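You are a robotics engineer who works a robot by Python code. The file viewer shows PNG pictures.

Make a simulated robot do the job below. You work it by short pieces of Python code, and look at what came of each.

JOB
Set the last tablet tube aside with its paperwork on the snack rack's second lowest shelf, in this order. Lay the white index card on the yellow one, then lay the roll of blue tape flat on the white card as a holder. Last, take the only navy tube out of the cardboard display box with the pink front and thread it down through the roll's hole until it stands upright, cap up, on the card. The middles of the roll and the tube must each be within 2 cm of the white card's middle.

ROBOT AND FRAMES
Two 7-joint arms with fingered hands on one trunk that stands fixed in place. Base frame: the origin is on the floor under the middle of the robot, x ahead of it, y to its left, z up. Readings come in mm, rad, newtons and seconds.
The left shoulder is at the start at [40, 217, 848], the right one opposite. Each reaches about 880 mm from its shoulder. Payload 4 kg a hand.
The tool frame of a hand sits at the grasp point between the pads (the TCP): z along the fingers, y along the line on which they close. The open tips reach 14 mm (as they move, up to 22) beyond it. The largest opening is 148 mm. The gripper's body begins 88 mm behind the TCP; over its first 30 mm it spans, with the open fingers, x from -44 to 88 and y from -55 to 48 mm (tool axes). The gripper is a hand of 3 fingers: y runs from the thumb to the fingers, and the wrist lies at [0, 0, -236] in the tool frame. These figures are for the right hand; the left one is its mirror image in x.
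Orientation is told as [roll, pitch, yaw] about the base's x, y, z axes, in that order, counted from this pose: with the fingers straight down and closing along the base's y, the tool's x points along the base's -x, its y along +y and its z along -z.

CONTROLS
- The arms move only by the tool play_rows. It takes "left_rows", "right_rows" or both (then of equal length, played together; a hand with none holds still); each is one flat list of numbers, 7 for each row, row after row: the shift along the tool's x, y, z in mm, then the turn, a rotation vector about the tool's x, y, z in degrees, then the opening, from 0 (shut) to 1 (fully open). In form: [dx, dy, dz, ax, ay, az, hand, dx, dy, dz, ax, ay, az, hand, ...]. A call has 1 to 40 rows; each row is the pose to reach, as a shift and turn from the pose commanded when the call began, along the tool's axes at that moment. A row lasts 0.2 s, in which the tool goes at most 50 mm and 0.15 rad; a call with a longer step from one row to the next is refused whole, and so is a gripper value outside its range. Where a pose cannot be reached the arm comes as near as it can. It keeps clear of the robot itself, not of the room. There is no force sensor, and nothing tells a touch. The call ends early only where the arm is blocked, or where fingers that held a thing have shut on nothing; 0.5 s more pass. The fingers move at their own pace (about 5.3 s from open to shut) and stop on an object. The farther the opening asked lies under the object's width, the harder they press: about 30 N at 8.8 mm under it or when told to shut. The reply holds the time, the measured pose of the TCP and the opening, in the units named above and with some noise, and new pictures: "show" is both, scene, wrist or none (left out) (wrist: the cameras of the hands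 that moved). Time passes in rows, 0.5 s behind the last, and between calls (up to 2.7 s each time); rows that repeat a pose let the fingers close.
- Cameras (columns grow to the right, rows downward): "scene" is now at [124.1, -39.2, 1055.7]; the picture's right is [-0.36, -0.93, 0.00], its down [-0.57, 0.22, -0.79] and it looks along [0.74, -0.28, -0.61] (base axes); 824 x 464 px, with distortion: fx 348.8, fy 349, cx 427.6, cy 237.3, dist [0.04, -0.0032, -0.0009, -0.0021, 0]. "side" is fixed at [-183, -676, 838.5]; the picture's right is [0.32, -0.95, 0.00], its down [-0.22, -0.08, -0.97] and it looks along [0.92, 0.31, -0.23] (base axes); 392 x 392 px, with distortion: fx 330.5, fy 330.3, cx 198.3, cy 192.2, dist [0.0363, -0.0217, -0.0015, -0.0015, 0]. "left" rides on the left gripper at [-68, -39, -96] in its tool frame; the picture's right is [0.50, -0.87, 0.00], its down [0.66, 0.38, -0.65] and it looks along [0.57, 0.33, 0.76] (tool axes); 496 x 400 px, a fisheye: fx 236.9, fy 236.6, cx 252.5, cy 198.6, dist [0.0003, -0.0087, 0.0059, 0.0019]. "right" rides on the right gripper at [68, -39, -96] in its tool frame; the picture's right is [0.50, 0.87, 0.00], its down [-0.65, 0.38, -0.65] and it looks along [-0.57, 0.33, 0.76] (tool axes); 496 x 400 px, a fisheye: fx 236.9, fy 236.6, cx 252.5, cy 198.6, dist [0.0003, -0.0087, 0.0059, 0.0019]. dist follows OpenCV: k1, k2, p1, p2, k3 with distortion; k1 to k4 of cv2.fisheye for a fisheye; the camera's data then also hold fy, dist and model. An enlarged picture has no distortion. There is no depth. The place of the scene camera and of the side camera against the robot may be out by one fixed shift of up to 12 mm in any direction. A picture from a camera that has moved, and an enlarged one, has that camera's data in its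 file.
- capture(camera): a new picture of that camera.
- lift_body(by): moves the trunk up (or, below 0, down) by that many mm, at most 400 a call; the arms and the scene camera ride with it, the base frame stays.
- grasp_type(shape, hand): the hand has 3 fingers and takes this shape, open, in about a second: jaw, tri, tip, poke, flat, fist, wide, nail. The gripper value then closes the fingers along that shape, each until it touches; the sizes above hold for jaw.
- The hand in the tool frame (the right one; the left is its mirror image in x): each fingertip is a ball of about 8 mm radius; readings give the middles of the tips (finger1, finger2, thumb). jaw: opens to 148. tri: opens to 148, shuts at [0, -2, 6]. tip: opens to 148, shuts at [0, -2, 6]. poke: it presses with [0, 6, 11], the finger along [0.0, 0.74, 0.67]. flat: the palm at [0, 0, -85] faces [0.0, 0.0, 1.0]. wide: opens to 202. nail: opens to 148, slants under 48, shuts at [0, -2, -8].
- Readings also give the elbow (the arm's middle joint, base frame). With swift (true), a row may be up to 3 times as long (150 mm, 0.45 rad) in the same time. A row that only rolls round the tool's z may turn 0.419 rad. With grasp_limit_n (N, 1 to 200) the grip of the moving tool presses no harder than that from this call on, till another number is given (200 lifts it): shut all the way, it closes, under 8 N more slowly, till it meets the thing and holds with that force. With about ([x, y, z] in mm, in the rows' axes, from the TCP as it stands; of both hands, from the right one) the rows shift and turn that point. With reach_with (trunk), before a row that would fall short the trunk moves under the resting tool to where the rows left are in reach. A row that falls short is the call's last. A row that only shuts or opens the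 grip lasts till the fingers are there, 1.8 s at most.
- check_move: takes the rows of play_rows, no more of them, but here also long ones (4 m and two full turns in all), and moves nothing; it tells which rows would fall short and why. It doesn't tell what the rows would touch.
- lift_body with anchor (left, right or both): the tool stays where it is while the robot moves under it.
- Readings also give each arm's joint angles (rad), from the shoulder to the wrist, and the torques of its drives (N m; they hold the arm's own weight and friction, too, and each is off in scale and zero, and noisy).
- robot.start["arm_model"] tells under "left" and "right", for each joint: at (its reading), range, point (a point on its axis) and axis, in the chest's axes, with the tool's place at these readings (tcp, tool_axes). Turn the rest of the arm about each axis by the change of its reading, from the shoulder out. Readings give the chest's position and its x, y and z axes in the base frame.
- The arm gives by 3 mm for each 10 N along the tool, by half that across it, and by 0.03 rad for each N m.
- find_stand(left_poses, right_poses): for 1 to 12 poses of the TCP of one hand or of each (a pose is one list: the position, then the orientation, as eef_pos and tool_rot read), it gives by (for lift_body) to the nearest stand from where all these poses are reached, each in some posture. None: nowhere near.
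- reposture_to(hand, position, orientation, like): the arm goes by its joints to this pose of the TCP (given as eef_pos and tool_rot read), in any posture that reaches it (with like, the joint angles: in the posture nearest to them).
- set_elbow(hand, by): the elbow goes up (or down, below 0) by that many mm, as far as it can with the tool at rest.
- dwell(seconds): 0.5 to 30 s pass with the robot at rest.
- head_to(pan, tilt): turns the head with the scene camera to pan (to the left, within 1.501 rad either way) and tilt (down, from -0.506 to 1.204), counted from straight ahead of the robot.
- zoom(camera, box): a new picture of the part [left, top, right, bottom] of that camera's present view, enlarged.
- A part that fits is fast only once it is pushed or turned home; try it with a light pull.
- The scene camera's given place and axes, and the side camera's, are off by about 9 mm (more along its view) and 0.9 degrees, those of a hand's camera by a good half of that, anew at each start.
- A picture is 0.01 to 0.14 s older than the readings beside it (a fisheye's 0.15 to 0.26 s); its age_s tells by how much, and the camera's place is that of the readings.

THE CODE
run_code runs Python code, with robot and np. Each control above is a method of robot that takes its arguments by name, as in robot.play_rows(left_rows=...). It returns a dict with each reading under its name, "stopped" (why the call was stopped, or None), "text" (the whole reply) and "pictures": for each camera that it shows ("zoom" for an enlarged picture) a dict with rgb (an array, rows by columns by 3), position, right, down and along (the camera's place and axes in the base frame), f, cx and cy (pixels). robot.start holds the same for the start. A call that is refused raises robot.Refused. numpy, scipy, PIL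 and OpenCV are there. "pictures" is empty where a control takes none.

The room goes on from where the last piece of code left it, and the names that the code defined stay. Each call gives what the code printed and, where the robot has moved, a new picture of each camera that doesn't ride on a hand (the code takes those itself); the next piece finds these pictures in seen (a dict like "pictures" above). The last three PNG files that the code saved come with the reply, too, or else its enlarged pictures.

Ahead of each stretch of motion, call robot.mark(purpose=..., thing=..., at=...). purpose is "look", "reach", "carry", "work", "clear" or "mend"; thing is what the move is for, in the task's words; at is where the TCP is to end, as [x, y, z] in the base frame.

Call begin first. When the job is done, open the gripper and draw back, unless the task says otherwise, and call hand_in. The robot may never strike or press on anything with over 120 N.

Request:
begin()

```text
The code runs in /workdir/runs/start0.
time: 0.0
left_eef_pos: [446.3, -68.1, 816.1]
left_tool_rot: [0.002, 0.002, 0.001]
left_grip_width: 147.7
left_shape: jaw
left_fingertips: [[-71.1, 40.5, 5.4], [70.7, 40.8, 6.3], [0.1, -82.2, 5.9]]
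left_joint angles: [2.037, 0.035, -1.557, 1.396, -1.815, 2.063, -0.876]
left_joint torques: [16.42, 3.48, 7.38, -2.9, 0.41, 0.17, 0.15]
left_elbow: [365.5, 200.1, 1012.0]
right_eef_pos: [377.1, -499.4, 819.6]
right_tool_rot: [0.004, 0.002, -0.001]
right_grip_width: 147.9
right_shape: jaw
right_fingertips: [[71.2, 40.6, 6.2], [-71.1, 41.3, 6.3], [0.3, -82.8, 6.2]]
right_joint angles: [1.958, -0.054, 1.347, 1.651, 0.38, 2.206, -0.89]
right_joint torques: [23.01, -4.02, -5.91, -1.81, 0.21, 0.02, -0.31]
right_elbow: [377.1, -228.0, 991.5]
trunk travel left (down, up): [-18.0, 488.0]
chest position: [4.0, -2.1, 845.9]
chest axes: [[1.0, 0.0, -0.0046], [0.0, 1.0, 0.0013], [0.0046, -0.0013, 1.0]]
head pan, tilt: [-0.363, 0.656]
at 0 s; pictures: scene, side
```

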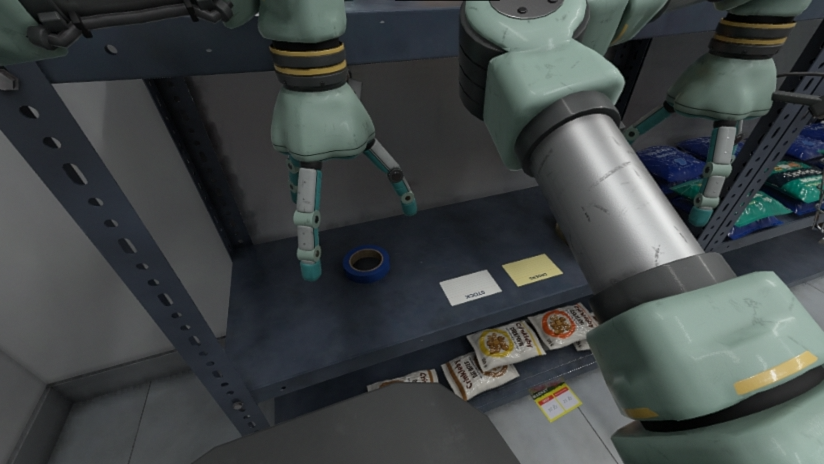

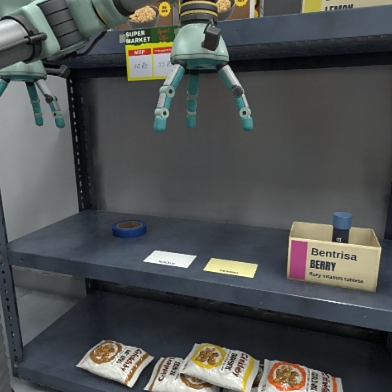

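```python
import json, cv2
from PIL import Image
print(robot.start.keys())
for k,v in robot.start['pictures'].items():
    print(k,{a:b for a,b in v.items() if a!='rgb'})
print(json.dumps(robot.start['arm_model'],default=lambda x:np.array(x).tolist()))
L=robot.capture(camera='left'); R=robot.capture(camera='right')
print(L['text'])
for n,r in (('left',L),('right',R)):
    p=r['pictures'][n]; print({a:b for a,b in p.items() if a!='rgb'})
    Image.fromarray(p['rgb']).resize((992,800),Image.LANCZOS).save(n+'.png')
```

```text
dict_keys(['stopped', 'text', 'time', 'left_eef_pos', 'left_tool_rot', 'left_grip_width', 'left_shape', 'left_fingertips', 'left_joint angles', 'left_joint torques', 'left_elbow', 'right_eef_pos', 'right_tool_rot', 'right_grip_width', 'right_shape', 'right_fingertips', 'right_joint angles', 'right_joint torques', 'right_elbow', 'trunk travel left (down, up)', 'chest position', 'chest axes', 'head pan, tilt', 'pictures', 'arm_model'])
scene {'position': array([ 124.1,  -39.2, 1055.7]), 'right': array([-3.556e-01, -9.347e-01,  4.000e-04]), 'down': array([-0.5739,  0.218 , -0.7893]), 'along': array([ 0.7377, -0.2809, -0.6139]), 'f': 348.8, 'cx': 427.6, 'cy': 237.3, 'fy': 349.0, 'dist': array([ 0.04  , -0.0032, -0.0009, -0.0021,  0.    ]), 'model': 'radial', 'age_s': 0.041}
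right {'position': array([ 311.5, -536.9,  913.6]), 'right': array([-0.499 ,  0.8666, -0.    ]), 'down': array([0.656 , 0.3777, 0.6535]), 'along': array([ 0.5664,  0.326 , -0.757 ]), 'f': 236.9, 'cx': 252.5, 'cy': 198.6, 'fy': 236.6, 'dist': array([ 0.0003, -0.0087,  0.0059,  0.0019]), 'model': 'fisheye', 'age_s': 0.184}
left {'position': array([ 515.4, -106.8,  911.2]), 'right': array([-4.999e-01, -8.661e-01,  2.000e-04]), 'down': array([-0.6547,  0.378 ,  0.6546]), 'along': array([-0.567 ,  0.3271, -0.756 ]), 'f': 236.9, 'cx': 252.5, 'cy': 198.6, 'fy': 236.6, 'dist': array([ 0.0003, -0.0087,  0.0059,  0.0019]), 'model': 'fisheye', 'age_s': 0.181}
side {'position': array([-183. , -676. ,  838.5]), 'right': array([ 0.3228, -0.9465,  0.    ]), 'down': array([-0.2201, -0.0751, -0.9726]), 'along': array([ 0.9205,  0.314 , -0.2325]), 'f': 330.5, 'cx': 198.3, 'cy': 192.2, 'fy': 330.3, 'dist': array([ 0.0363, -0.0217, -0.0015, -0.0015,  0.    ]), 'model': 'radial', 'age_s': 0.03}
{"left": {"at": [2.03628, 0.03421, -1.55666, 1.39679, -1.81567, 2.06315, -0.87685], "range": [[-1.15192, 2.96706], [-0.40143, 2.56563], [-2.56563, 2.56563], [0.03491, 2.51327], [-2.86234, 2.86234], [-2.86234, 2.86234], [-3.00197, 3.00197]], "point": [[36.1, 147.5, 0.8], [36.1, 217.7, 0.7], [133.7, 221.5, 50.3], [362.2, 200.4, 166.9], [404.3, 119.6, 189.7], [437.9, -65.1, 210.0], [438.4, -65.2, 155.0]], "axis": [[0.0, -1.0, 0.0013], [-0.453, 0.0012, 0.8915], [-0.891, -0.0348, -0.4526], [0.4533, -0.0154, -0.8912], [-0.1779, 0.9782, -0.1074], [0.5496, 0.6666, 0.5036], [-0.0083, 0.0017, 1.0]], "slides": [false, false, false, false, false, false, false], "tcp": [439.9, -65.5, -25.7], "tool_axes": [[-1.0, -0.0002, -0.0083], [-0.0001, 1.0, -0.0017], [0.0083, -0.0017, -1.0]]}, "right": {"at": [1.95808, -0.05428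, 1.34722, 1.65091, 0.38101, 2.20575, -0.89047], "range": [[-1.15192, 2.96706], [-0.40143, 2.56563], [-2.56563, 2.56563], [0.03491, 2.51327], [-2.86234, 2.86234], [-2.86234, 2.86234], [-3.00197, 3.00197]], "point": [[36.1, -145.3, 1.2], [36.1, -215.4, 1.3], [137.2, -209.4, 43.1], [372.1, -224.7, 147.4], [389.9, -312.0, 176.7], [369.2, -496.1, 213.5], [369.6, -496.2, 158.5]], "axis": [[0.0, -1.0, 0.0013], [0.382, -0.0012, -0.9242], [0.9228, 0.0548, 0.3813], [0.3836, -0.2226, -0.8963], [-0.1096, -0.9746, 0.1952], [0.5488, -0.6739, -0.4947], [0.0082, -0.0015, -1.0]], "slides": [false, false, false, false, false, false, false], "tcp": [371.1, -496.5, -22.1], "tool_axes": [[-1.0, 0.0, -0.0082], [0.0001, 1.0, -0.0015], [0.0082, -0.0015, -1.0]]}}
taken
{'position': array([ 515.4, -106.8,  911.2]), 'right': array([-4.999e-01, -8.661e-01,  2.000e-04]), 'down': array([-0.6547,  0.378 ,  0.6546]), 'along': array([-0.567 ,  0.3271, -0.756 ]), 'f': 236.9, 'cx': 252.5, 'cy': 198.6, 'fy': 236.6, 'dist': array([ 0.0003, -0.0087,  0.0059,  0.0019]), 'model': 'fisheye', 'age_s': 0.181}
{'position': array([ 311.5, -536.9,  913.6]), 'right': array([-0.499 ,  0.8666, -0.    ]), 'down': array([0.656 , 0.3777, 0.6535]), 'along': array([ 0.5664,  0.326 , -0.757 ]), 'f': 236.9, 'cx': 252.5, 'cy': 198.6, 'fy': 236.6, 'dist': array([ 0.0003, -0.0087,  0.0059,  0.0019]), 'model': 'fisheye', 'age_s': 0.184}
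at 0 s; pictures: left.png, right.png
```

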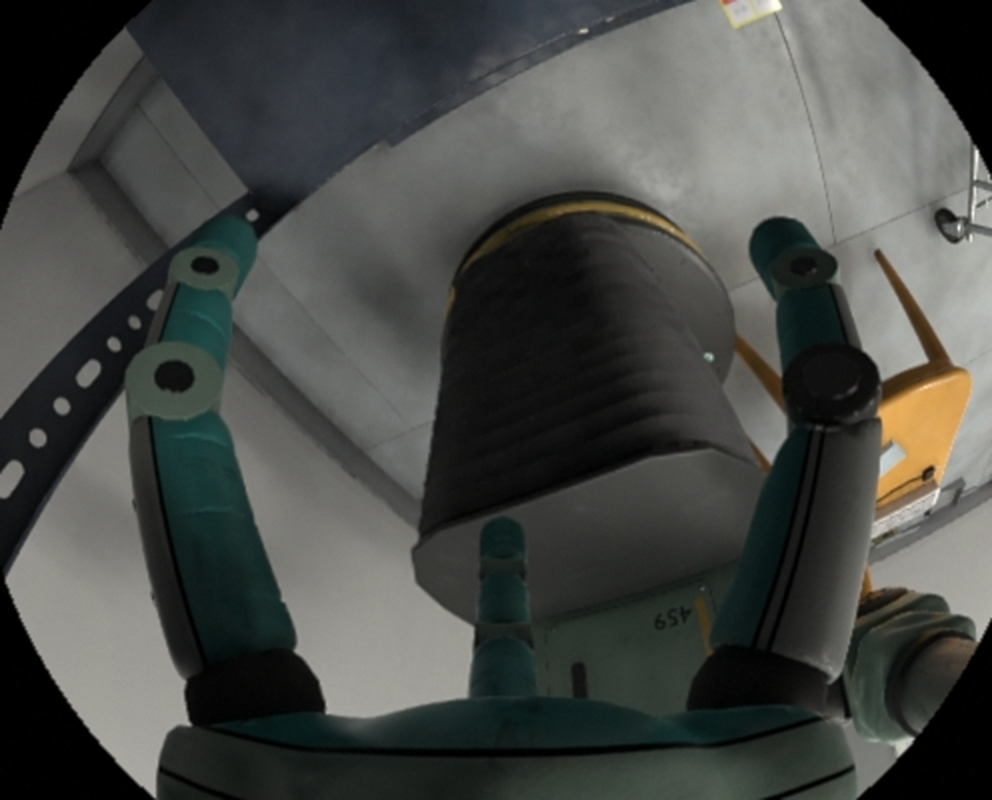

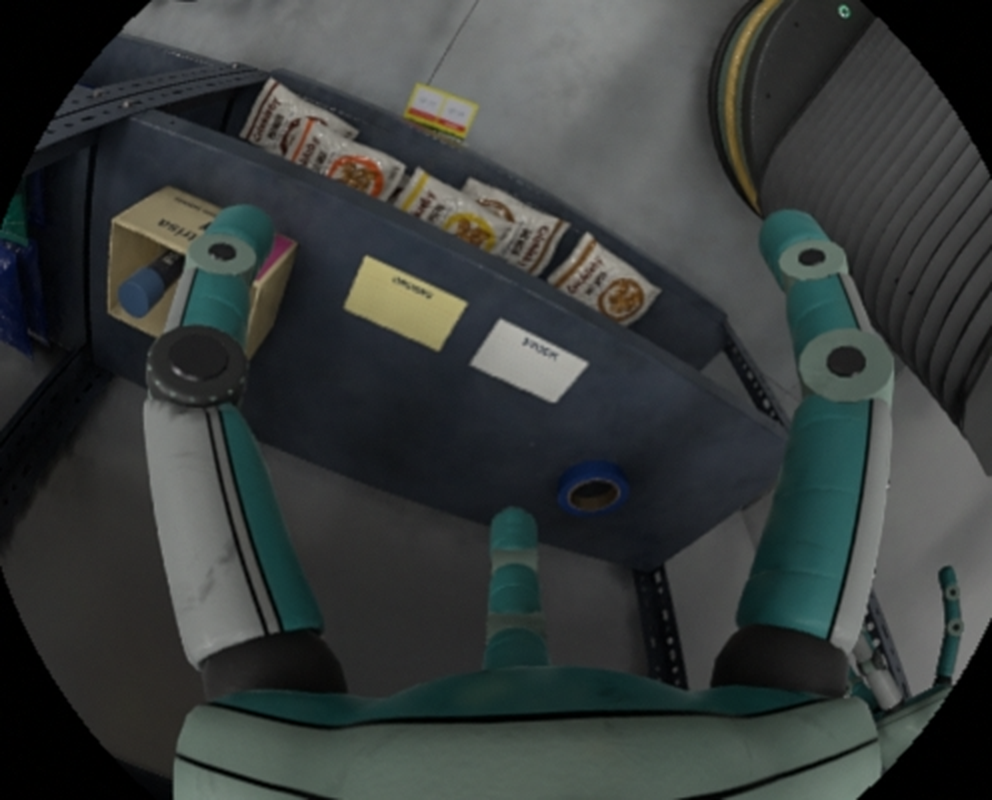

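```python
def save(p,name,s=1):
    im=Image.fromarray(p['rgb'])
    if s!=1: im=im.resize((int(im.width*s),int(im.height*s)),Image.LANCZOS)
    im.save(name)
def info(p): return {a:b for a,b in p.items() if a!='rgb'}
Z={}
Z['sc1']=robot.zoom(camera='scene',box=[420,220,590,340])['pictures']['zoom']
Z['si1']=robot.zoom(camera='side',box=[100,200,270,320])['pictures']['zoom']
Z['si2']=robot.zoom(camera='side',box=[262,195,392,325])['pictures']['zoom']
for k in Z: print(k,Z[k]['rgb'].shape,info(Z[k])); save(Z[k],k+'.png')
```

```text
sc1 (460, 824, 3) {'position': array([ 124.1,  -39.2, 1055.7]), 'right': array([-3.556e-01, -9.347e-01,  4.000e-04]), 'down': array([-0.5739,  0.218 , -0.7893]), 'along': array([ 0.7377, -0.2809, -0.6139]), 'f': 1341.2, 'cx': 116.0, 'cy': 66.3, 'age_s': 0.041}
si1 (392, 392, 3) {'position': array([-183. , -676. ,  838.5]), 'right': array([ 0.3228, -0.9465,  0.    ]), 'down': array([-0.2201, -0.0751, -0.9726]), 'along': array([ 0.9205,  0.314 , -0.2325]), 'f': 764.1, 'cx': 226.3, 'cy': 39.6, 'age_s': 0.03}
si2 (392, 392, 3) {'position': array([-183. , -676. ,  838.5]), 'right': array([ 0.3228, -0.9465,  0.    ]), 'down': array([-0.2201, -0.0751, -0.9726]), 'along': array([ 0.9205,  0.314 , -0.2325]), 'f': 999.8, 'cx': -191.0, 'cy': -8.5, 'age_s': 0.03}
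at 0 s; pictures: sc1.png, si1.png, si2.png
```

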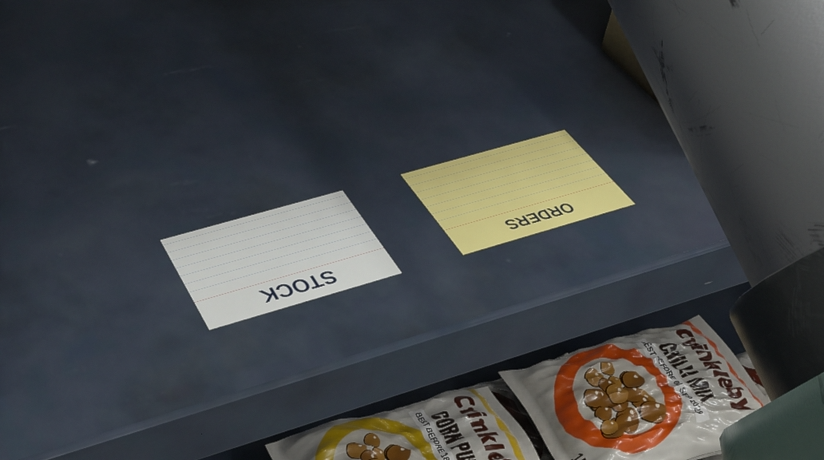

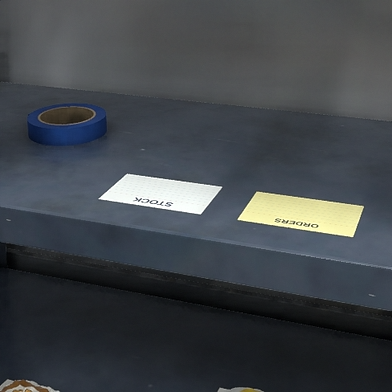

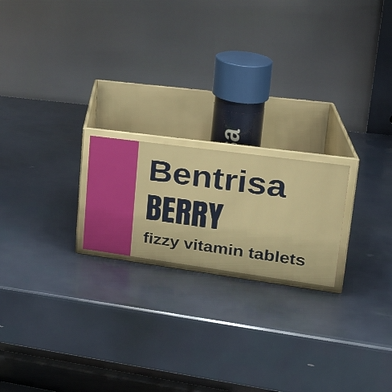

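```python
from scipy.spatial.transform import Rotation as Rot
from scipy.optimize import least_squares
np.set_printoptions(precision=2,suppress=True,linewidth=150)
def KD(p):
    return np.array([[p['f'],0,p['cx']],[0,p.get('fy',p['f']),p['cy']],[0,0,1.]])
def camR(p): 
    M=np.array([p['right'],p['down'],p['along']],float).T
    u,s,vt=np.linalg.svd(M); return u@vt
def ray(p,uv):
    uv=np.array(uv,float).reshape(-1,1,2)
    m=p.get('model')
    if m=='fisheye': n=cv2.fisheye.undistortPoints(uv,KD(p),np.array(p['dist'],float))
    elif m=='radial': n=cv2.undistortPoints(uv,KD(p),np.array(p['dist'],float))
    else: n=cv2.undistortPoints(uv,KD(p),None)
    n=n.reshape(-1,2); d=np.c_[n,np.ones(len(n))]@camR(p).T
    d/=np.linalg.norm(d,axis=1)[:,None]
    return d if len(d)>1 else d[0]
def proj(p,X):
    X=np.array(X,float).reshape(-1,3); c=(X-p['position'])@camR(p)
    m=p.get('model')
    if m=='fisheye':
        r=np.hypot(c[:,0],c[:,1]); th=np.arctan2(r,c[:,2]); k=p['dist']
        td=th*(1+k[0]*th**2+k[1]*th**4+k[2]*th**6+k[3]*th**8)
        uv=np.c_[p['f']*td*c[:,0]/np.maximum(r,1e-9)+p['cx'],p['fy']*td*c[:,1]/np.maximum(r,1e-9)+p['cy']]
    else:
        uv=cv2.projectPoints(c.reshape(-1,1,3),np.zeros(3),np.zeros(3),KD(p),np.array(p['dist'],float) if m=='radial' else None)[0].reshape(-1,2)
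    return uv if len(uv)>1 else uv[0]
def onz(p,uv,z):
    d=np.atleast_2d(ray(p,uv)); t=(z-p['position'][2])/d[:,2]; X=p['position']+d*t[:,None]
    return X if len(X)>1 else X[0]
def tri(obs):
    A=np.zeros((3,3));b=np.zeros(3)
    for p,uv in obs:
        d=ray(p,uv);M=np.eye(3)-np.outer(d,d);A+=M;b+=M@p['position']
    X=np.linalg.solve(A,b)
    e=[np.linalg.norm(np.cross(X-p['position'],ray(p,uv))) for p,uv in obs]
    return X,np.array(e)
S0=robot.start['pictures']
w_sc=[(160,240),(343,190.5),(402,272),(209.5,330)]
w_si=[(126,174),(222.5,186.5),(201,214),(98,199)]
w_r=[(557,403),(471,365),(499,319),(588,362)]
y_sc=[(401,174.5),(565,129),(635.5,204),(463.5,255)]
y_si=[(256,191.5),(364,206),(353.5,237),(237,220)]
y_r=[(441,351),(344,307),(366,255),(468,303)]
for a,b,c in list(zip(w_sc,w_si,w_r))+list(zip(y_sc,y_si,y_r)):
    c=(np.array(c)+.5)/2-.5
    print(tri([(Z['sc1'],a),(Z['si1'],b)]), tri([(Z['sc1'],a),(Z['si1'],b),(S0['right'],c)]))
Z['sc2']=robot.zoom(camera='scene',box=[310,230,430,298])['pictures']['zoom']
Z['r1']=robot.zoom(camera='right',box=[160,110,330,270])['pictures']['zoom']
Z['r2']=robot.zoom(camera='right',box=[40,70,170,200])['pictures']['zoom']
for k in ['sc2','r1','r2']: print(k,Z[k]['rgb'].shape,info(Z[k])); save(Z[k],k+'.png',1 if k=='sc2' else 2)
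```

```text
(array([ 652.53, -265.41,  452.97]), array([16.84, 16.84])) (array([ 643.82, -268.11,  452.51]), array([21.92, 12.94, 11.23]))
(array([ 655.63, -394.21,  451.68]), array([14.84, 14.84])) (array([ 645.39, -395.89,  452.22]), array([20.32, 10.82, 11.4 ]))
(array([ 580.89, -394.38,  449.55]), array([15.08, 15.08])) (array([ 571.22, -396.94,  450.3 ]), array([20.33, 11.6 , 11.57]))
(array([ 577.24, -265.56,  451.19]), array([16.66, 16.66])) (array([ 569.43, -269.37,  450.19]), array([21.6 , 13.35, 11.99]))
(array([ 656.28, -437.23,  451.15]), array([14.8, 14.8])) (array([ 644.93, -438.15,  452.33]), array([20.61, 10.54, 11.62]))
(array([ 660.02, -567.59,  449.44]), array([13.45, 13.45])) (array([ 645.81, -567.  ,  451.71]), array([20.48,  8.8 , 13.23]))
(array([ 584.2 , -568.12,  447.06]), array([13.01, 13.01])) (array([ 570.54, -567.23,  450.49]), array([19.64,  8.87, 12.23]))
(array([ 580.95, -437.57,  448.81]), array([14.73, 14.73])) (array([ 570.11, -439.1 ,  450.54]), array([20.27, 10.96, 11.42]))
sc2 (460, 824, 3) {'position': array([ 124.1,  -39.2, 1055.7]), 'right': array([-0.36, -0.93,  0.  ]), 'down': array([-0.57,  0.22, -0.79]), 'along': array([ 0.74, -0.28, -0.61]), 'f': 2361.9, 'cx': 799.4, 'cy': 49.1, 'age_s': 0.041}
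r1 (496, 496, 3) {'position': array([ 311.5, -536.9,  913.6]), 'right': array([-0.5 ,  0.87, -0.  ]), 'down': array([0.66, 0.38, 0.65]), 'along': array([ 0.57,  0.33, -0.76]), 'f': 627.0, 'cx': 271.9, 'cy': 275.1, 'age_s': 0.184}
r2 (496, 496, 3) {'position': array([ 311.5, -536.9,  913.6]), 'right': array([-0.5 ,  0.87, -0.  ]), 'down': array([0.66, 0.38, 0.65]), 'along': array([ 0.57,  0.33, -0.76]), 'f': 442.0, 'cx': 656.4, 'cy': 444.9, 'age_s': 0.184}
at 0 s; pictures: sc2.png, r1.png, r2.png
```

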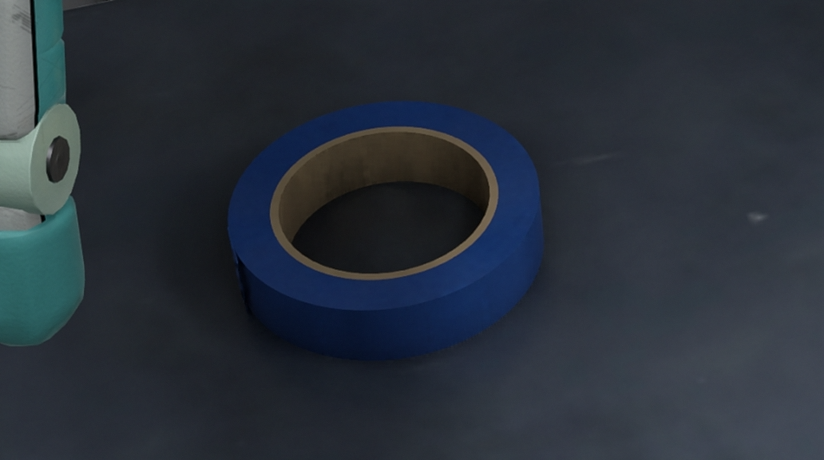

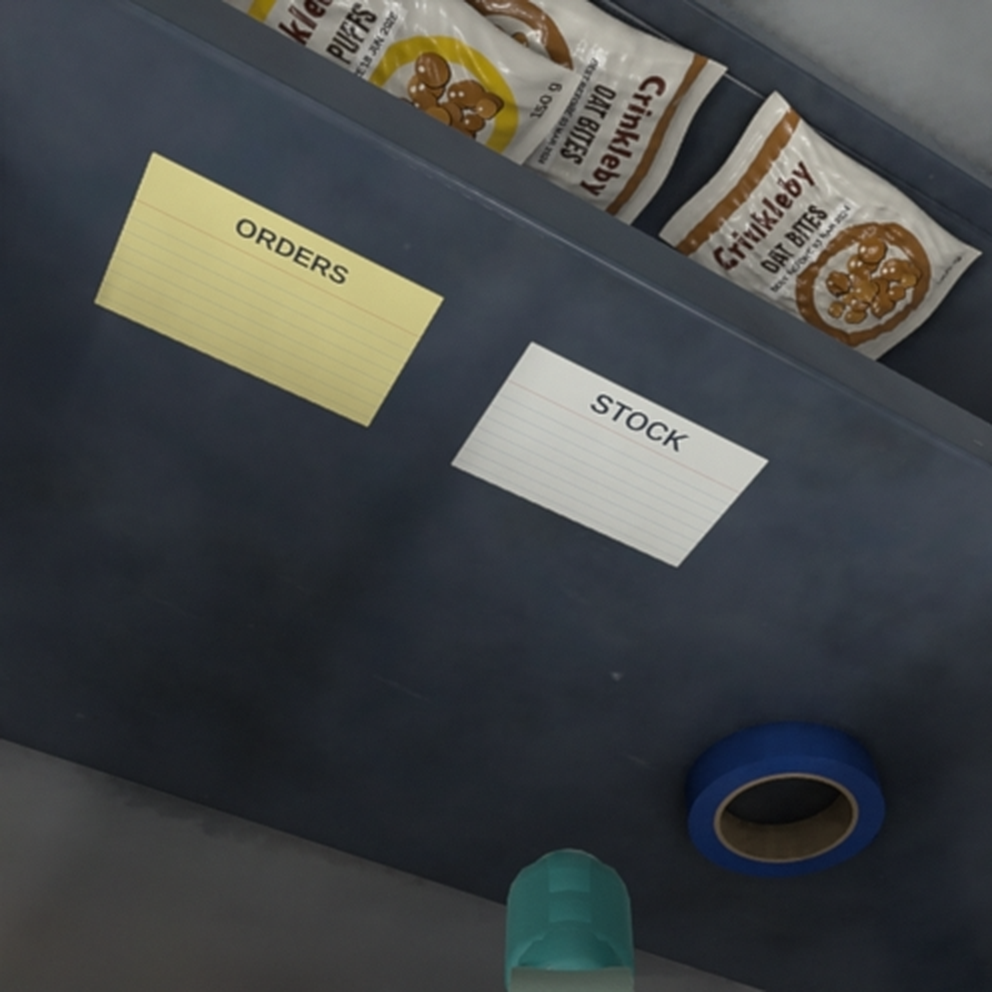

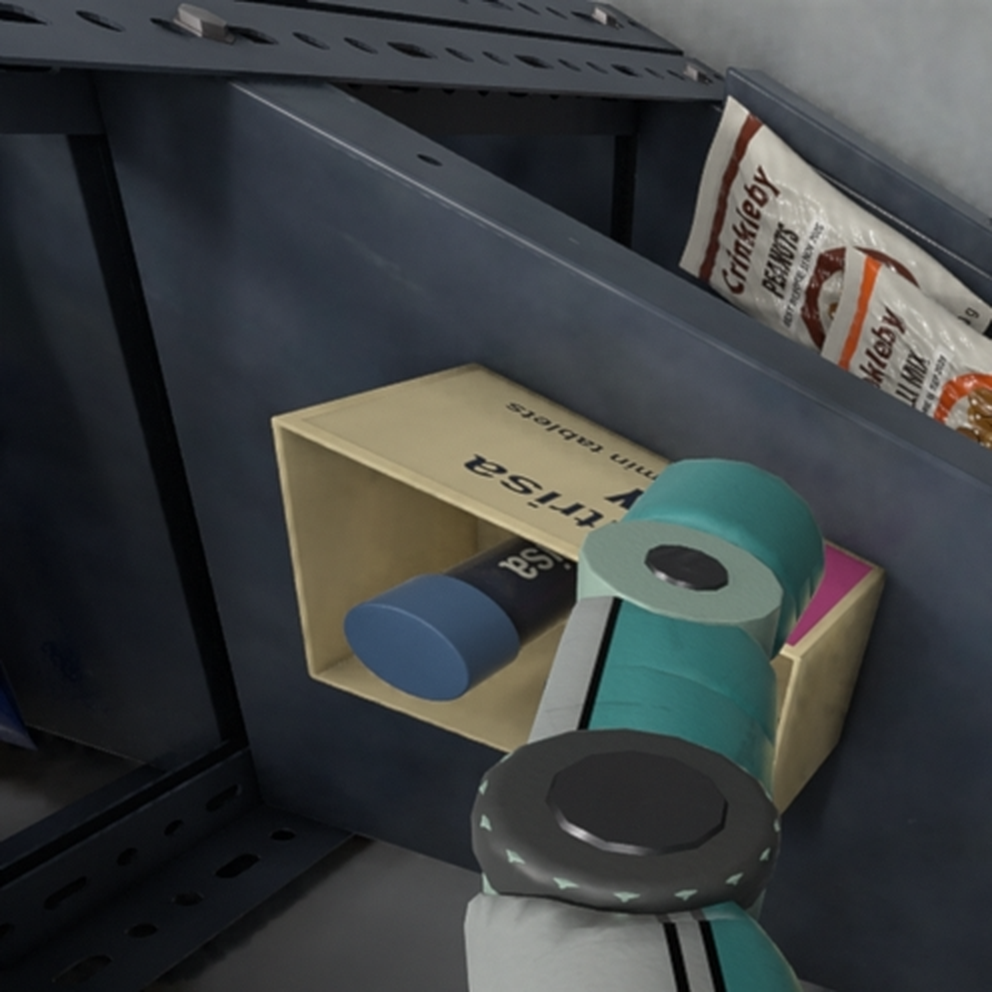

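```python
np.set_printoptions(precision=3,suppress=True,linewidth=150)
R0=np.diag([-1.,1,-1])
def toR(rpy): return Rot.from_euler('xyz',rpy).as_matrix()@R0
def toE(R): return Rot.from_matrix(R@R0.T).as_euler('xyz')
st=robot.start
def tips(r,h): return np.array(r[h+'_eef_pos'])+np.array(r[h+'_fingertips'])@toR(r[h+'_tool_rot']).T
for h in ('left','right'):
    T=tips(st,h); print(h,T)
    for c in ('scene','side','right'): print(c,proj(S0[c],T))
Z['si3']=robot.zoom(camera='side',box=[140,40,265,165])['pictures']['zoom']
Z['si4']=robot.zoom(camera='side',box=[0,60,90,150])['pictures']['zoom']
Z['sc3']=robot.zoom(camera='scene',box=[250,160,450,290])['pictures']['zoom']
def over(p,name,balls=[],pts=[],lines=[],s=2):
    im=cv2.resize(p['rgb'],None,fx=s,fy=s,interpolation=cv2.INTER_CUBIC).copy()
    f=lambda uv: tuple(int(round(v*16)) for v in (np.array(uv)+.5)*s-.5)
    for X,r in balls:
        d=X-p['position']; d/=np.linalg.norm(d); a=np.cross(d,[0.1,0.2,1]);a/=np.linalg.norm(a);b=np.cross(d,a)
        t=np.linspace(0,2*np.pi,40); uv=proj(p,X+r*(np.outer(np.cos(t),a)+np.outer(np.sin(t),b)))
        if np.abs(uv).max()>5000: continue
        for i in range(39): cv2.line(im,f(uv[i]),f(uv[i+1]),(255,0,0),1,cv2.LINE_AA,4)
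    for X in pts:
        uv=proj(p,X)
        if np.abs(uv).max()<5000: cv2.circle(im,f(uv),48,(255,0,255),1,cv2.LINE_AA,4)
    for Ln in lines:
        Ln=np.array(Ln,float)
        P=np.concatenate([np.linspace(Ln[i],Ln[i+1],12) for i in range(len(Ln)-1)])
        ok=(P-p['position'])@p['along']>5
        uv=proj(p,P)
        for i in range(len(uv)-1):
            if ok[i] and ok[i+1] and np.abs(uv[i:i+2]).max()<5000: cv2.line(im,f(uv[i]),f(uv[i+1]),(0,255,0),1,cv2.LINE_AA,4)
    Image.fromarray(im).save(name); return im
B=[(x,8) for h in ('left','right') for x in tips(st,h)]
over(Z['si3'],'a.png',B,s=2.5);over(Z['si4'],'b.png',B,s=2.5);over(Z['sc3'],'c.png',B,s=1.5)
```

```text
left [[ 517.349  -27.518  810.639]
 [ 375.547  -27.358  810.023]
 [ 446.27  -150.288  810.036]]
scene [[306.405 213.401]
 [321.58  292.279]
 [418.6   224.658]]
side [[ 46.836 123.521]
 [ -2.365 125.503]
 [ 67.587 125.478]]
right [[415.636 323.727]
 [472.919 288.232]
 [421.872 303.928]]
right [[ 305.929 -458.704  813.705]
 [ 448.229 -458.146  813.323]
 [ 376.704 -582.174  813.069]]
scene [[718.403 232.828]
 [619.971 177.172]
 [733.089 184.395]]
side [[168.044 129.124]
 [197.06  126.126]
 [253.55  128.738]]
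right [[395.009 119.116]
 [252.541 267.803]
 [108.565 118.432]]
at 0 s; pictures: a.png, b.png, c.png
```

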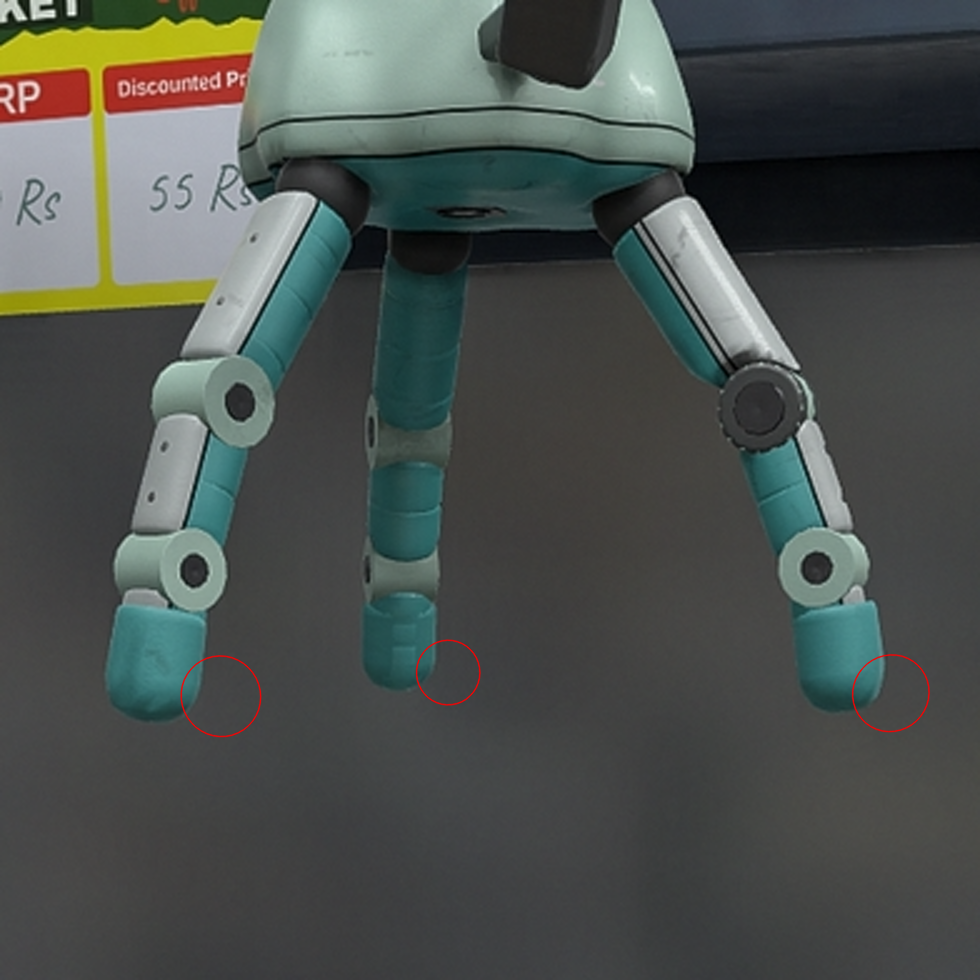

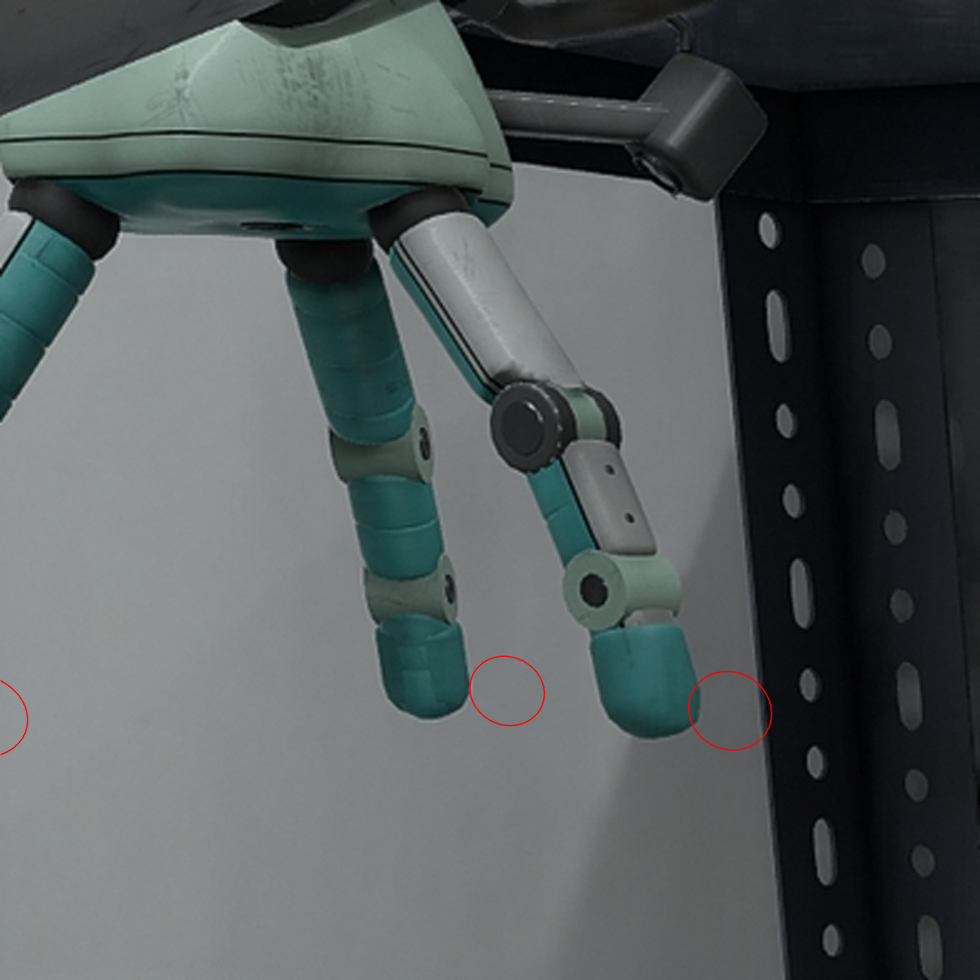

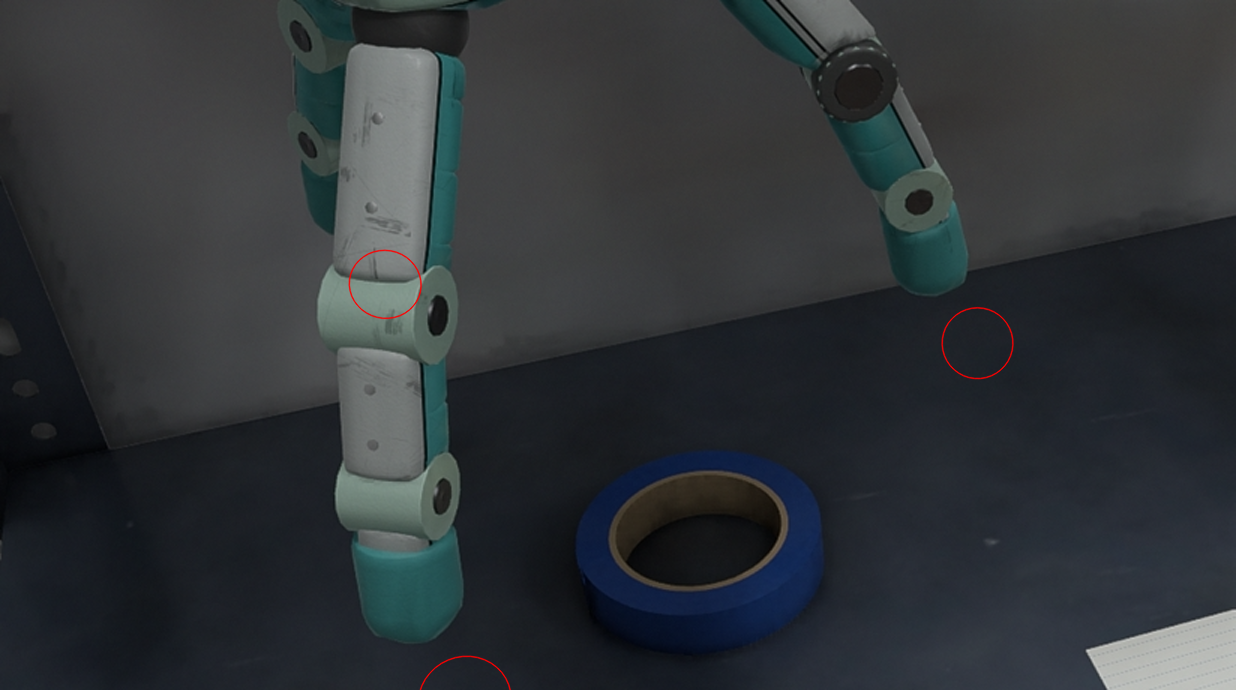

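```python
Z['sc4']=robot.zoom(camera='scene',box=[580,90,800,240])['pictures']['zoom']
over(Z['sc4'],'a.png',B,s=1.5)
Z['r3']=robot.zoom(camera='right',box=[390,250,490,360])['pictures']['zoom']
over(Z['r3'],'b.png',B,s=2)
over(S0['right'],'c.png',B,s=2.5)
```

```text
at 0 s; pictures: a.png, b.png, c.png
```

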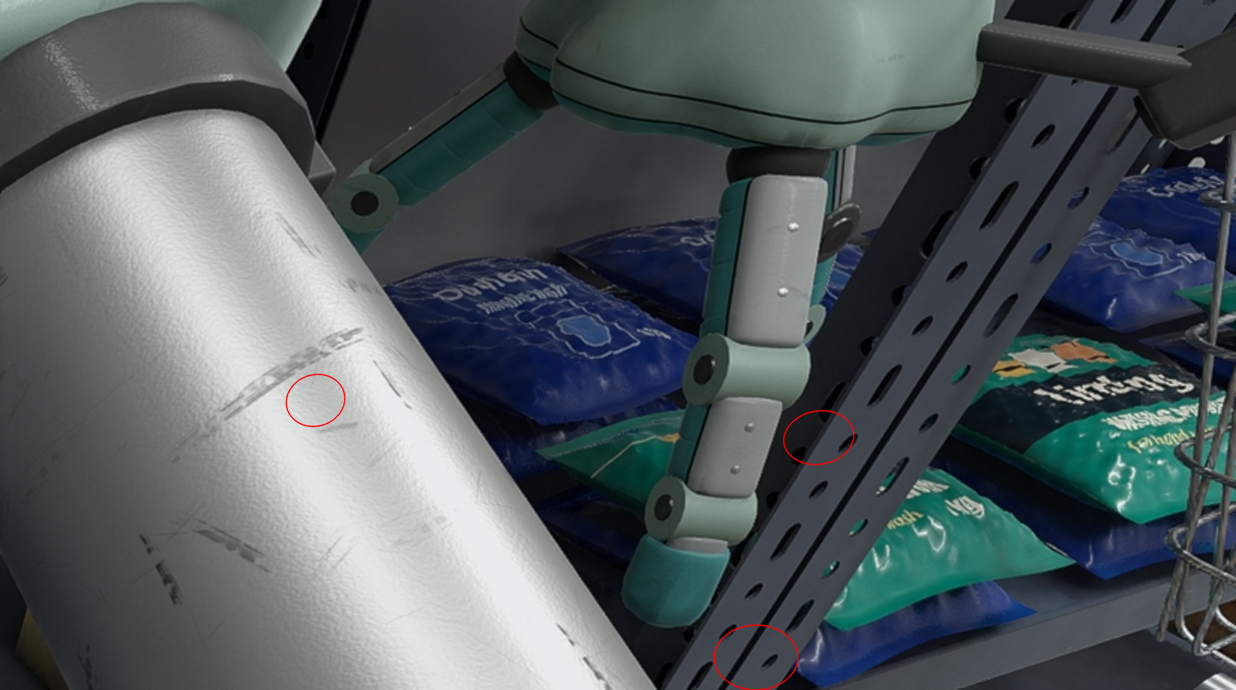

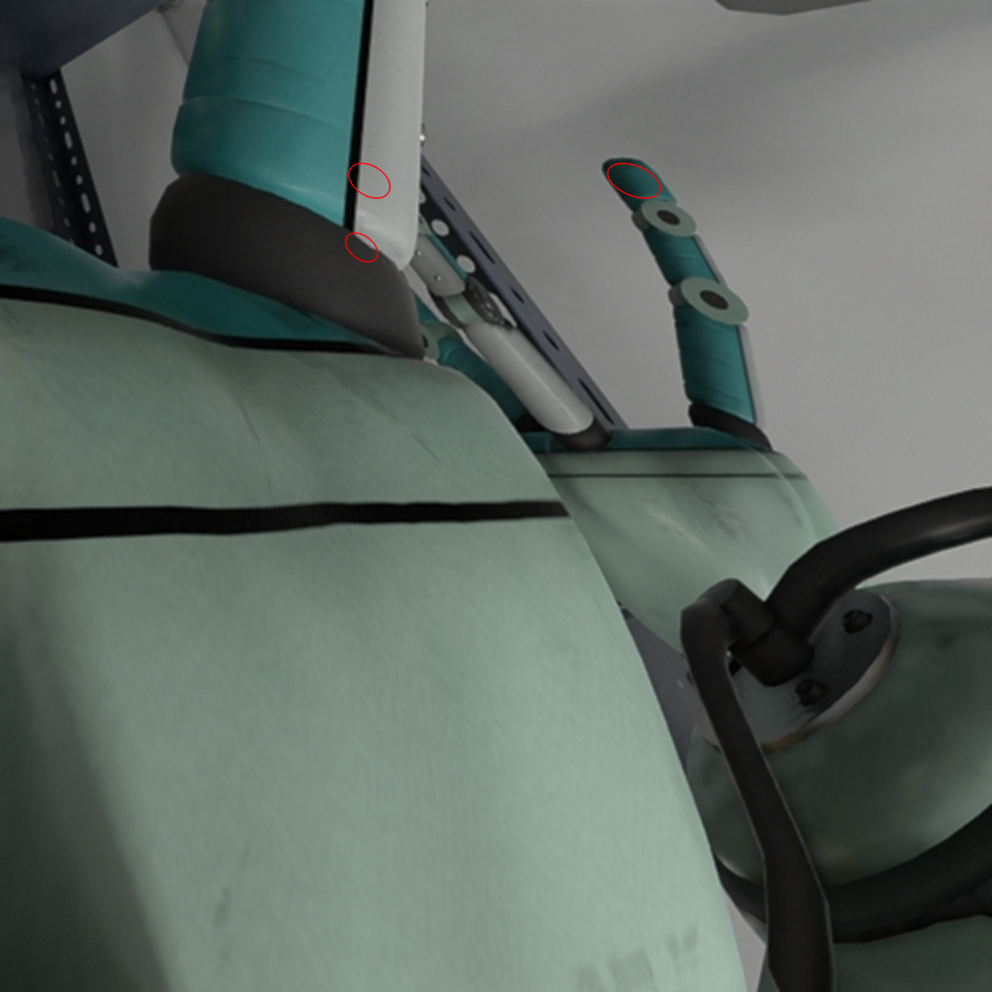

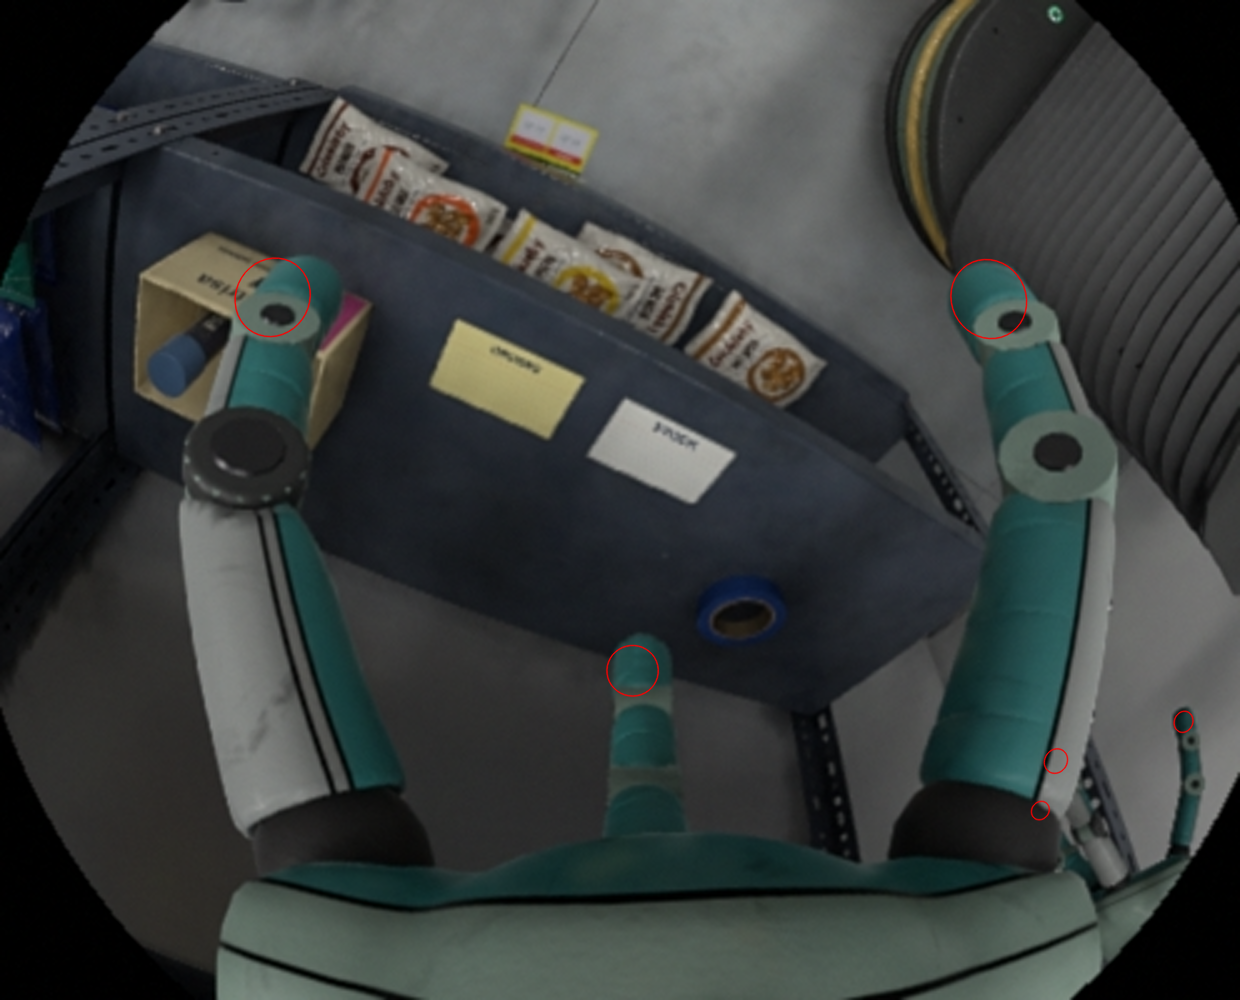

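```python
def U(u,v,s): return (np.array([u,v],float)+.5)/s-.5
FD=[np.array([np.cos(np.pi/6),.5,0]),np.array([-np.cos(np.pi/6),.5,0]),np.array([0,-1.,0])]
def fdir(h,i):
    d=FD[i].copy()
    if h=='left': d[0]*=-1
    return d
POSE={'L0':('left',np.array(st['left_eef_pos']),toR(st['left_tool_rot'])),'R0':('right',np.array(st['right_eef_pos']),toR(st['right_tool_rot']))}
HOBS=[] # cam,pic,pose,finger,kind,uv
def addh(cam,p,s,pose,lst):
    for i,k,u,v in lst: HOBS.append((cam,p,pose,i,k,U(u,v,s)))
addh('side',Z['si3'],2.5,'R0',[(0,'t',155,677),(1,'t',399,655),(2,'t',840,672),(0,'d',195,569),(0,'m',240,401),(2,'d',815,567),(2,'m',759,407),(1,'d',367,573),(1,'m',371,431)])
addh('side',Z['si4'],2.5,'L0',[(0,'t',427,680),(2,'t',650,695),(2,'d',593,590),(2,'m',522,428),(0,'d',450,589),(0,'m',425,443)])
addh('scene',Z['sc3'],1.5,'L0',[(1,'t',412,595),(2,'t',929,258),(1,'d',442,497),(1,'m',437,315),(2,'d',918,202),(2,'m',858,86),(0,'d',307,145),(0,'m',301,35)])
addh('scene',Z['sc4'],1.5,'R0',[(0,'t',668,590),(0,'d',663,508),(0,'m',703,369),(1,'m',365,204)])
addh('right',Z['r3'],2,'L0',[(1,'t',630,175),(1,'d',668,217),(1,'m',714,300)])
addh('right',S0['right'],2.5,'R0',[(0,'d',1015,321),(0,'m',1057,452),(1,'t',643,659)])
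addh('right',Z['r2'],2,'R0',[(2,'d',687,566),(2,'m',637,803)])
POBS=[] # cam,pic,name,uv
def addp(cam,p,s,d):
    for n,(u,v) in d.items(): POBS.append((cam,p,n,U(u,v,s)))
names=['w0','w1','w2','w3','y0','y1','y2','y3']
addp('scene',Z['sc1'],1,dict(zip(names,w_sc+y_sc)))
addp('side',Z['si1'],1,dict(zip(names,w_si+y_si)))
addp('right',Z['r1'],2,dict(zip(names,[(678,567),(451,464),(532,342),(769,461),(369,427),(94,302),(153,152),(444,298)])))
addp('scene',Z['sc1'],1,{'s_speck':(92,162)}); addp('right',Z['r1'],2,{'s_speck':(616,676),'tape':(786.5,818)})
addp('scene',Z['sc2'],1,{'tape':(384.5,203)}); addp('side',Z['si1'],1,{'tape':(66.5,115.5)})
addp('side',Z['si2'],1,{'bFR':(358.5,159),'bBR':(333,103),'bFL':(83,128),'s_bFR':(343,293),'s_bFL':(76,253),'cap':(244.5,59.5)})
addp('right',Z['r2'],2,{'bFR':(272,417),'bBR':(310,678),'bFL':(802,657),'s_bFR':(479,363),'s_bFL':(886,572),'cap':(407,651)})
CAMS=['scene','side','right']
COR={c:np.zeros(6) for c in CAMS+['left']}
def fix(p,cam,c=None):
    c=COR[cam] if c is None else c
    Rm=camR(p); q=dict(p); q['position']=np.array(p['position'])+Rm@c[3:]
    R2=Rm@Rot.from_rotvec(c[:3]).as_matrix(); q['right'],q['down'],q['along']=R2.T
    return q
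def BA(verbose=True,extra=None):
    global PT,ZS,HG
    pn=sorted({o[2] for o in POBS}); pk=list(POSE)
    X0=[]
    for n in pn:
        ob=[(fix(o[1],o[0]),o[3]) for o in POBS if o[2]==n]
        X0.append(tri(ob)[0] if len(ob)>1 else onz(ob[0][0],ob[0][1],455))
    pre=lambda p,uv:(np.array(p['position'],float),camR(p),camR(p).T@ray(p,uv))
    HP=[pre(o[1],o[5]) for o in HOBS]; PP=[pre(o[1],o[3]) for o in POBS]
    vk=lambda cam,p:(cam,)+tuple(np.round(p['position'],0))
    views=sorted({vk(o[0],o[1]) for o in POBS+HOBS if o[0]!='side'})
    n0=18+7; n1=n0+6*len(pk); n2=n1+6*len(views)
    x0=np.r_[np.concatenate([COR[c] for c in CAMS]),79,-17,10,71,-50,11,12,np.zeros(n2-n0),455,np.ravel(X0)]
    def res(x,lab=False):
        C={c:(Rot.from_rotvec(x[6*i:6*i+3]).as_matrix(),x[6*i+3:6*i+6]) for i,c in enumerate(CAMS)}
        g=x[18:25]; dp=x[n0:n1].reshape(-1,6); dv=x[n1:n2].reshape(-1,6); zs=x[n2]; X=dict(zip(pn,x[n2+1:].reshape(-1,3)))
        RV=Rot.from_rotvec(dv[:,:3]).as_matrix(); RP=Rot.from_rotvec(dp[:,:3]).as_matrix()
        r=[];L=[]
        def er(cam,p,pp,P):
            pos,Rm,d=pp; Rc=Rm@C[cam][0]; pc=pos+Rm@C[cam][1]
            if cam!='side':
                j=views.index(vk(cam,p)); Rc=RV[j]@Rc; pc=pc+dv[j,3:]
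            v=Rc.T@(P-pc); return np.cross(d,v),np.linalg.norm(v)
        for o,pp in zip(HOBS,HP):
            cam,p,pose,i,k,uv=o; h,t,Rm=POSE[pose]; j=pk.index(pose); Rm=RP[j]@Rm; t=t+dp[j,3:]
            d=fdir(h,i); lat=np.array([-d[1],d[0],0])
            if k=='t': P=t+Rm@(82.2*d+[0,0,6]); s=.8
            else:
                rr,zz,w=g[:3] if k=='d' else (g[3],g[4],g[6] if i==2 else g[5])
                P=t+Rm@(rr*d+[0,0,zz]); l=Rm@lat; P=P+l*w*np.sign(l@(pp[0]-P)); s=.4
            e,_=er(cam,p,pp,P); r.append(e/s); L.append((cam,pose,i,k,np.linalg.norm(e)))
        for o,pp in zip(POBS,PP):
            e,D=er(o[0],o[1],pp,X[o[2]]); s=max(.25,D*.7/o[1]['f']); r.append(e/s); L.append((o[0],o[2],np.linalg.norm(e)))
        for n in pn:
            if n[0] in 'wy' or n.startswith('s_'): r.append([(X[n][2]-zs)/.3])
        for i,c in enumerate(CAMS):
            k=.55 if c=='right' else 1
            r.append(x[6*i:6*i+3]/(.012*k)); r.append(x[6*i+3:6*i+6]/(4 if c=='right' else 10))
        r.append((dp/[.004,.004,.004,.7,.7,.7]).ravel()); r.append((dv/[.002,.002,.002,.5,.5,.5]).ravel())
        if extra: r.append(extra(X,zs))
        return L if lab else np.concatenate(r)
    s=least_squares(res,x0,loss='soft_l1',f_scale=2,x_scale='jac',max_nfev=30); x=s.x
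    for i,c in enumerate(CAMS): COR[c]=x[6*i:6*i+6]
    PT=dict(zip(pn,x[n2+1:].reshape(-1,3))); ZS=x[n2]; HG=x[18:25]
    cov=np.linalg.pinv(s.jac.T@s.jac)
    print('cost',s.cost,'zs',ZS,'+-',cov[n2,n2]**.5,'hand',HG)
    for c in CAMS: print(c,np.degrees(COR[c][:3]),COR[c][3:])
    if verbose:
        for n in pn: print(n,PT[n].round(1))
        print([l[:-1]+(round(l[-1],1),) for l in res(x,True) if l[-1]>1])
        print(x[n0:n2].reshape(-1,6))
BA()
for k in 'wy': print([np.linalg.norm(PT[k+str(i)]-PT[k+str((i+1)%4)]).round(1) for i in range(4)])
```

```text
cost 20.472020171868067 zs 447.3705935560156 +- 1.3675306889003158 hand [ 78.272 -14.977   8.302  66.284 -46.983   8.943   9.349]
scene [-1.009 -0.128 -0.281] [ 13.876  11.822 -11.389]
side [0.008 0.338 0.351] [7.353 2.372 9.277]
right [ 0.314 -0.032 -0.079] [-3.053  2.18  -5.683]
bBR [ 701.  -841.8  552.1]
bFL [ 578.1 -650.3  552.9]
bFR [ 575.7 -839.   552.9]
cap [ 608.6 -762.1  609.4]
s_bFL [ 580.1 -651.   447.3]
s_bFR [ 576.3 -840.   447.4]
s_speck [ 717.9 -261.6  447.3]
tape [ 747.7 -128.8  471.3]
w0 [ 636.1 -276.8  447.4]
w1 [ 636.  -404.3  447.4]
w2 [ 560.5 -404.2  447.4]
w3 [ 560.1 -277.   447.4]
y0 [ 635.9 -446.6  447.4]
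y1 [ 636.2 -574.2  447.4]
y2 [ 559.9 -574.   447.3]
y3 [ 559.9 -446.8  447.3]
[('right', 's_bFR', np.float64(2.0))]
[[-0.001 -0.003 -0.002 -0.043 -0.419  0.311]
 [-0.004  0.001 -0.     0.076  0.594 -0.444]
 [-0.     0.     0.     0.003 -0.05   0.076]
 [ 0.     0.     0.    -0.043 -0.014 -0.005]]
[np.float64(127.5), np.float64(75.5), np.float64(127.2), np.float64(76.0)]
[np.float64(127.6), np.float64(76.3), np.float64(127.2), np.float64(76.0)]
at 0 s; pictures: none, as the robot has not moved
```

```python
def onx(p,uv,x,ax=0):
    d=np.atleast_2d(ray(p,uv)); t=(x-p['position'][ax])/d[:,ax]; X=p['position']+d*t[:,None]
    return X if len(X)>1 else X[0]
sc1=fix(Z['sc1'],'scene'); si1=fix(Z['si1'],'side'); r1=fix(Z['r1'],'right'); sc2=fix(Z['sc2'],'scene'); si2=fix(Z['si2'],'side'); r2=fix(Z['r2'],'right')
print('edge',onz(sc1,[(60,452),(400,342),(720,244)],ZS),onz(r1,[U(420,170,2),U(700,313,2),U(980,457,2)],ZS),onz(si2,[(10,289),(300,333)],ZS))
print('tape outer',[np.linalg.norm(x[:2]-PT['tape'][:2]) for x in onz(sc2,[(228,222),(540,190),(400,101),(370,310)],PT['tape'][2])])
print('tape inner',[np.linalg.norm(x[:2]-PT['tape'][:2]) for x in onz(sc2,[(278,214),(490,192),(395,132),(375,273)],PT['tape'][2])])
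print('cap',onx(si2,[(216,58),(272,62),(213,92),(269,97),(214,103),(264,107),(211,138),(261,142)],PT['cap'][0]))
Z['si5']=robot.zoom(camera='side',box=[130,235,220,325])['pictures']['zoom']
Z['si6']=robot.zoom(camera='side',box=[40,0,300,160])['pictures']['zoom']
Z['sc5']=robot.zoom(camera='scene',box=[440,290,530,345])['pictures']['zoom']
save(Z['si5'],'a.png',2);save(Z['si6'],'b.png',2.5);save(Z['sc5'],'c.png',1)
```

```text
edge [[ 512.125 -169.548  447.371]
 [ 514.247 -376.173  447.371]
 [ 512.759 -600.998  447.371]] [[ 514.631 -480.423  447.371]
 [ 512.13  -348.924  447.371]
 [ 509.605 -193.085  447.371]] [[ 507.867 -608.435  447.371]
 [ 510.758 -803.811  447.371]]
tape outer [np.float64(55.75870157414788), np.float64(56.28648473697614), np.float64(57.955761613594795), np.float64(53.93863746482337)]
tape inner [np.float64(38.061186061687536), np.float64(38.17770263920853), np.float64(39.87999666019995), np.float64(35.72587138817155)]
cap [[ 608.583 -742.362  608.677]
 [ 608.583 -780.993  609.198]
 [ 608.583 -742.501  581.686]
 [ 608.583 -781.517  581.865]
 [ 608.583 -743.933  573.01 ]
 [ 608.583 -778.845  573.659]
 [ 608.583 -744.154  544.629]
 [ 608.583 -779.358  545.694]]
at 0 s; pictures: a.png, b.png, c.png
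```

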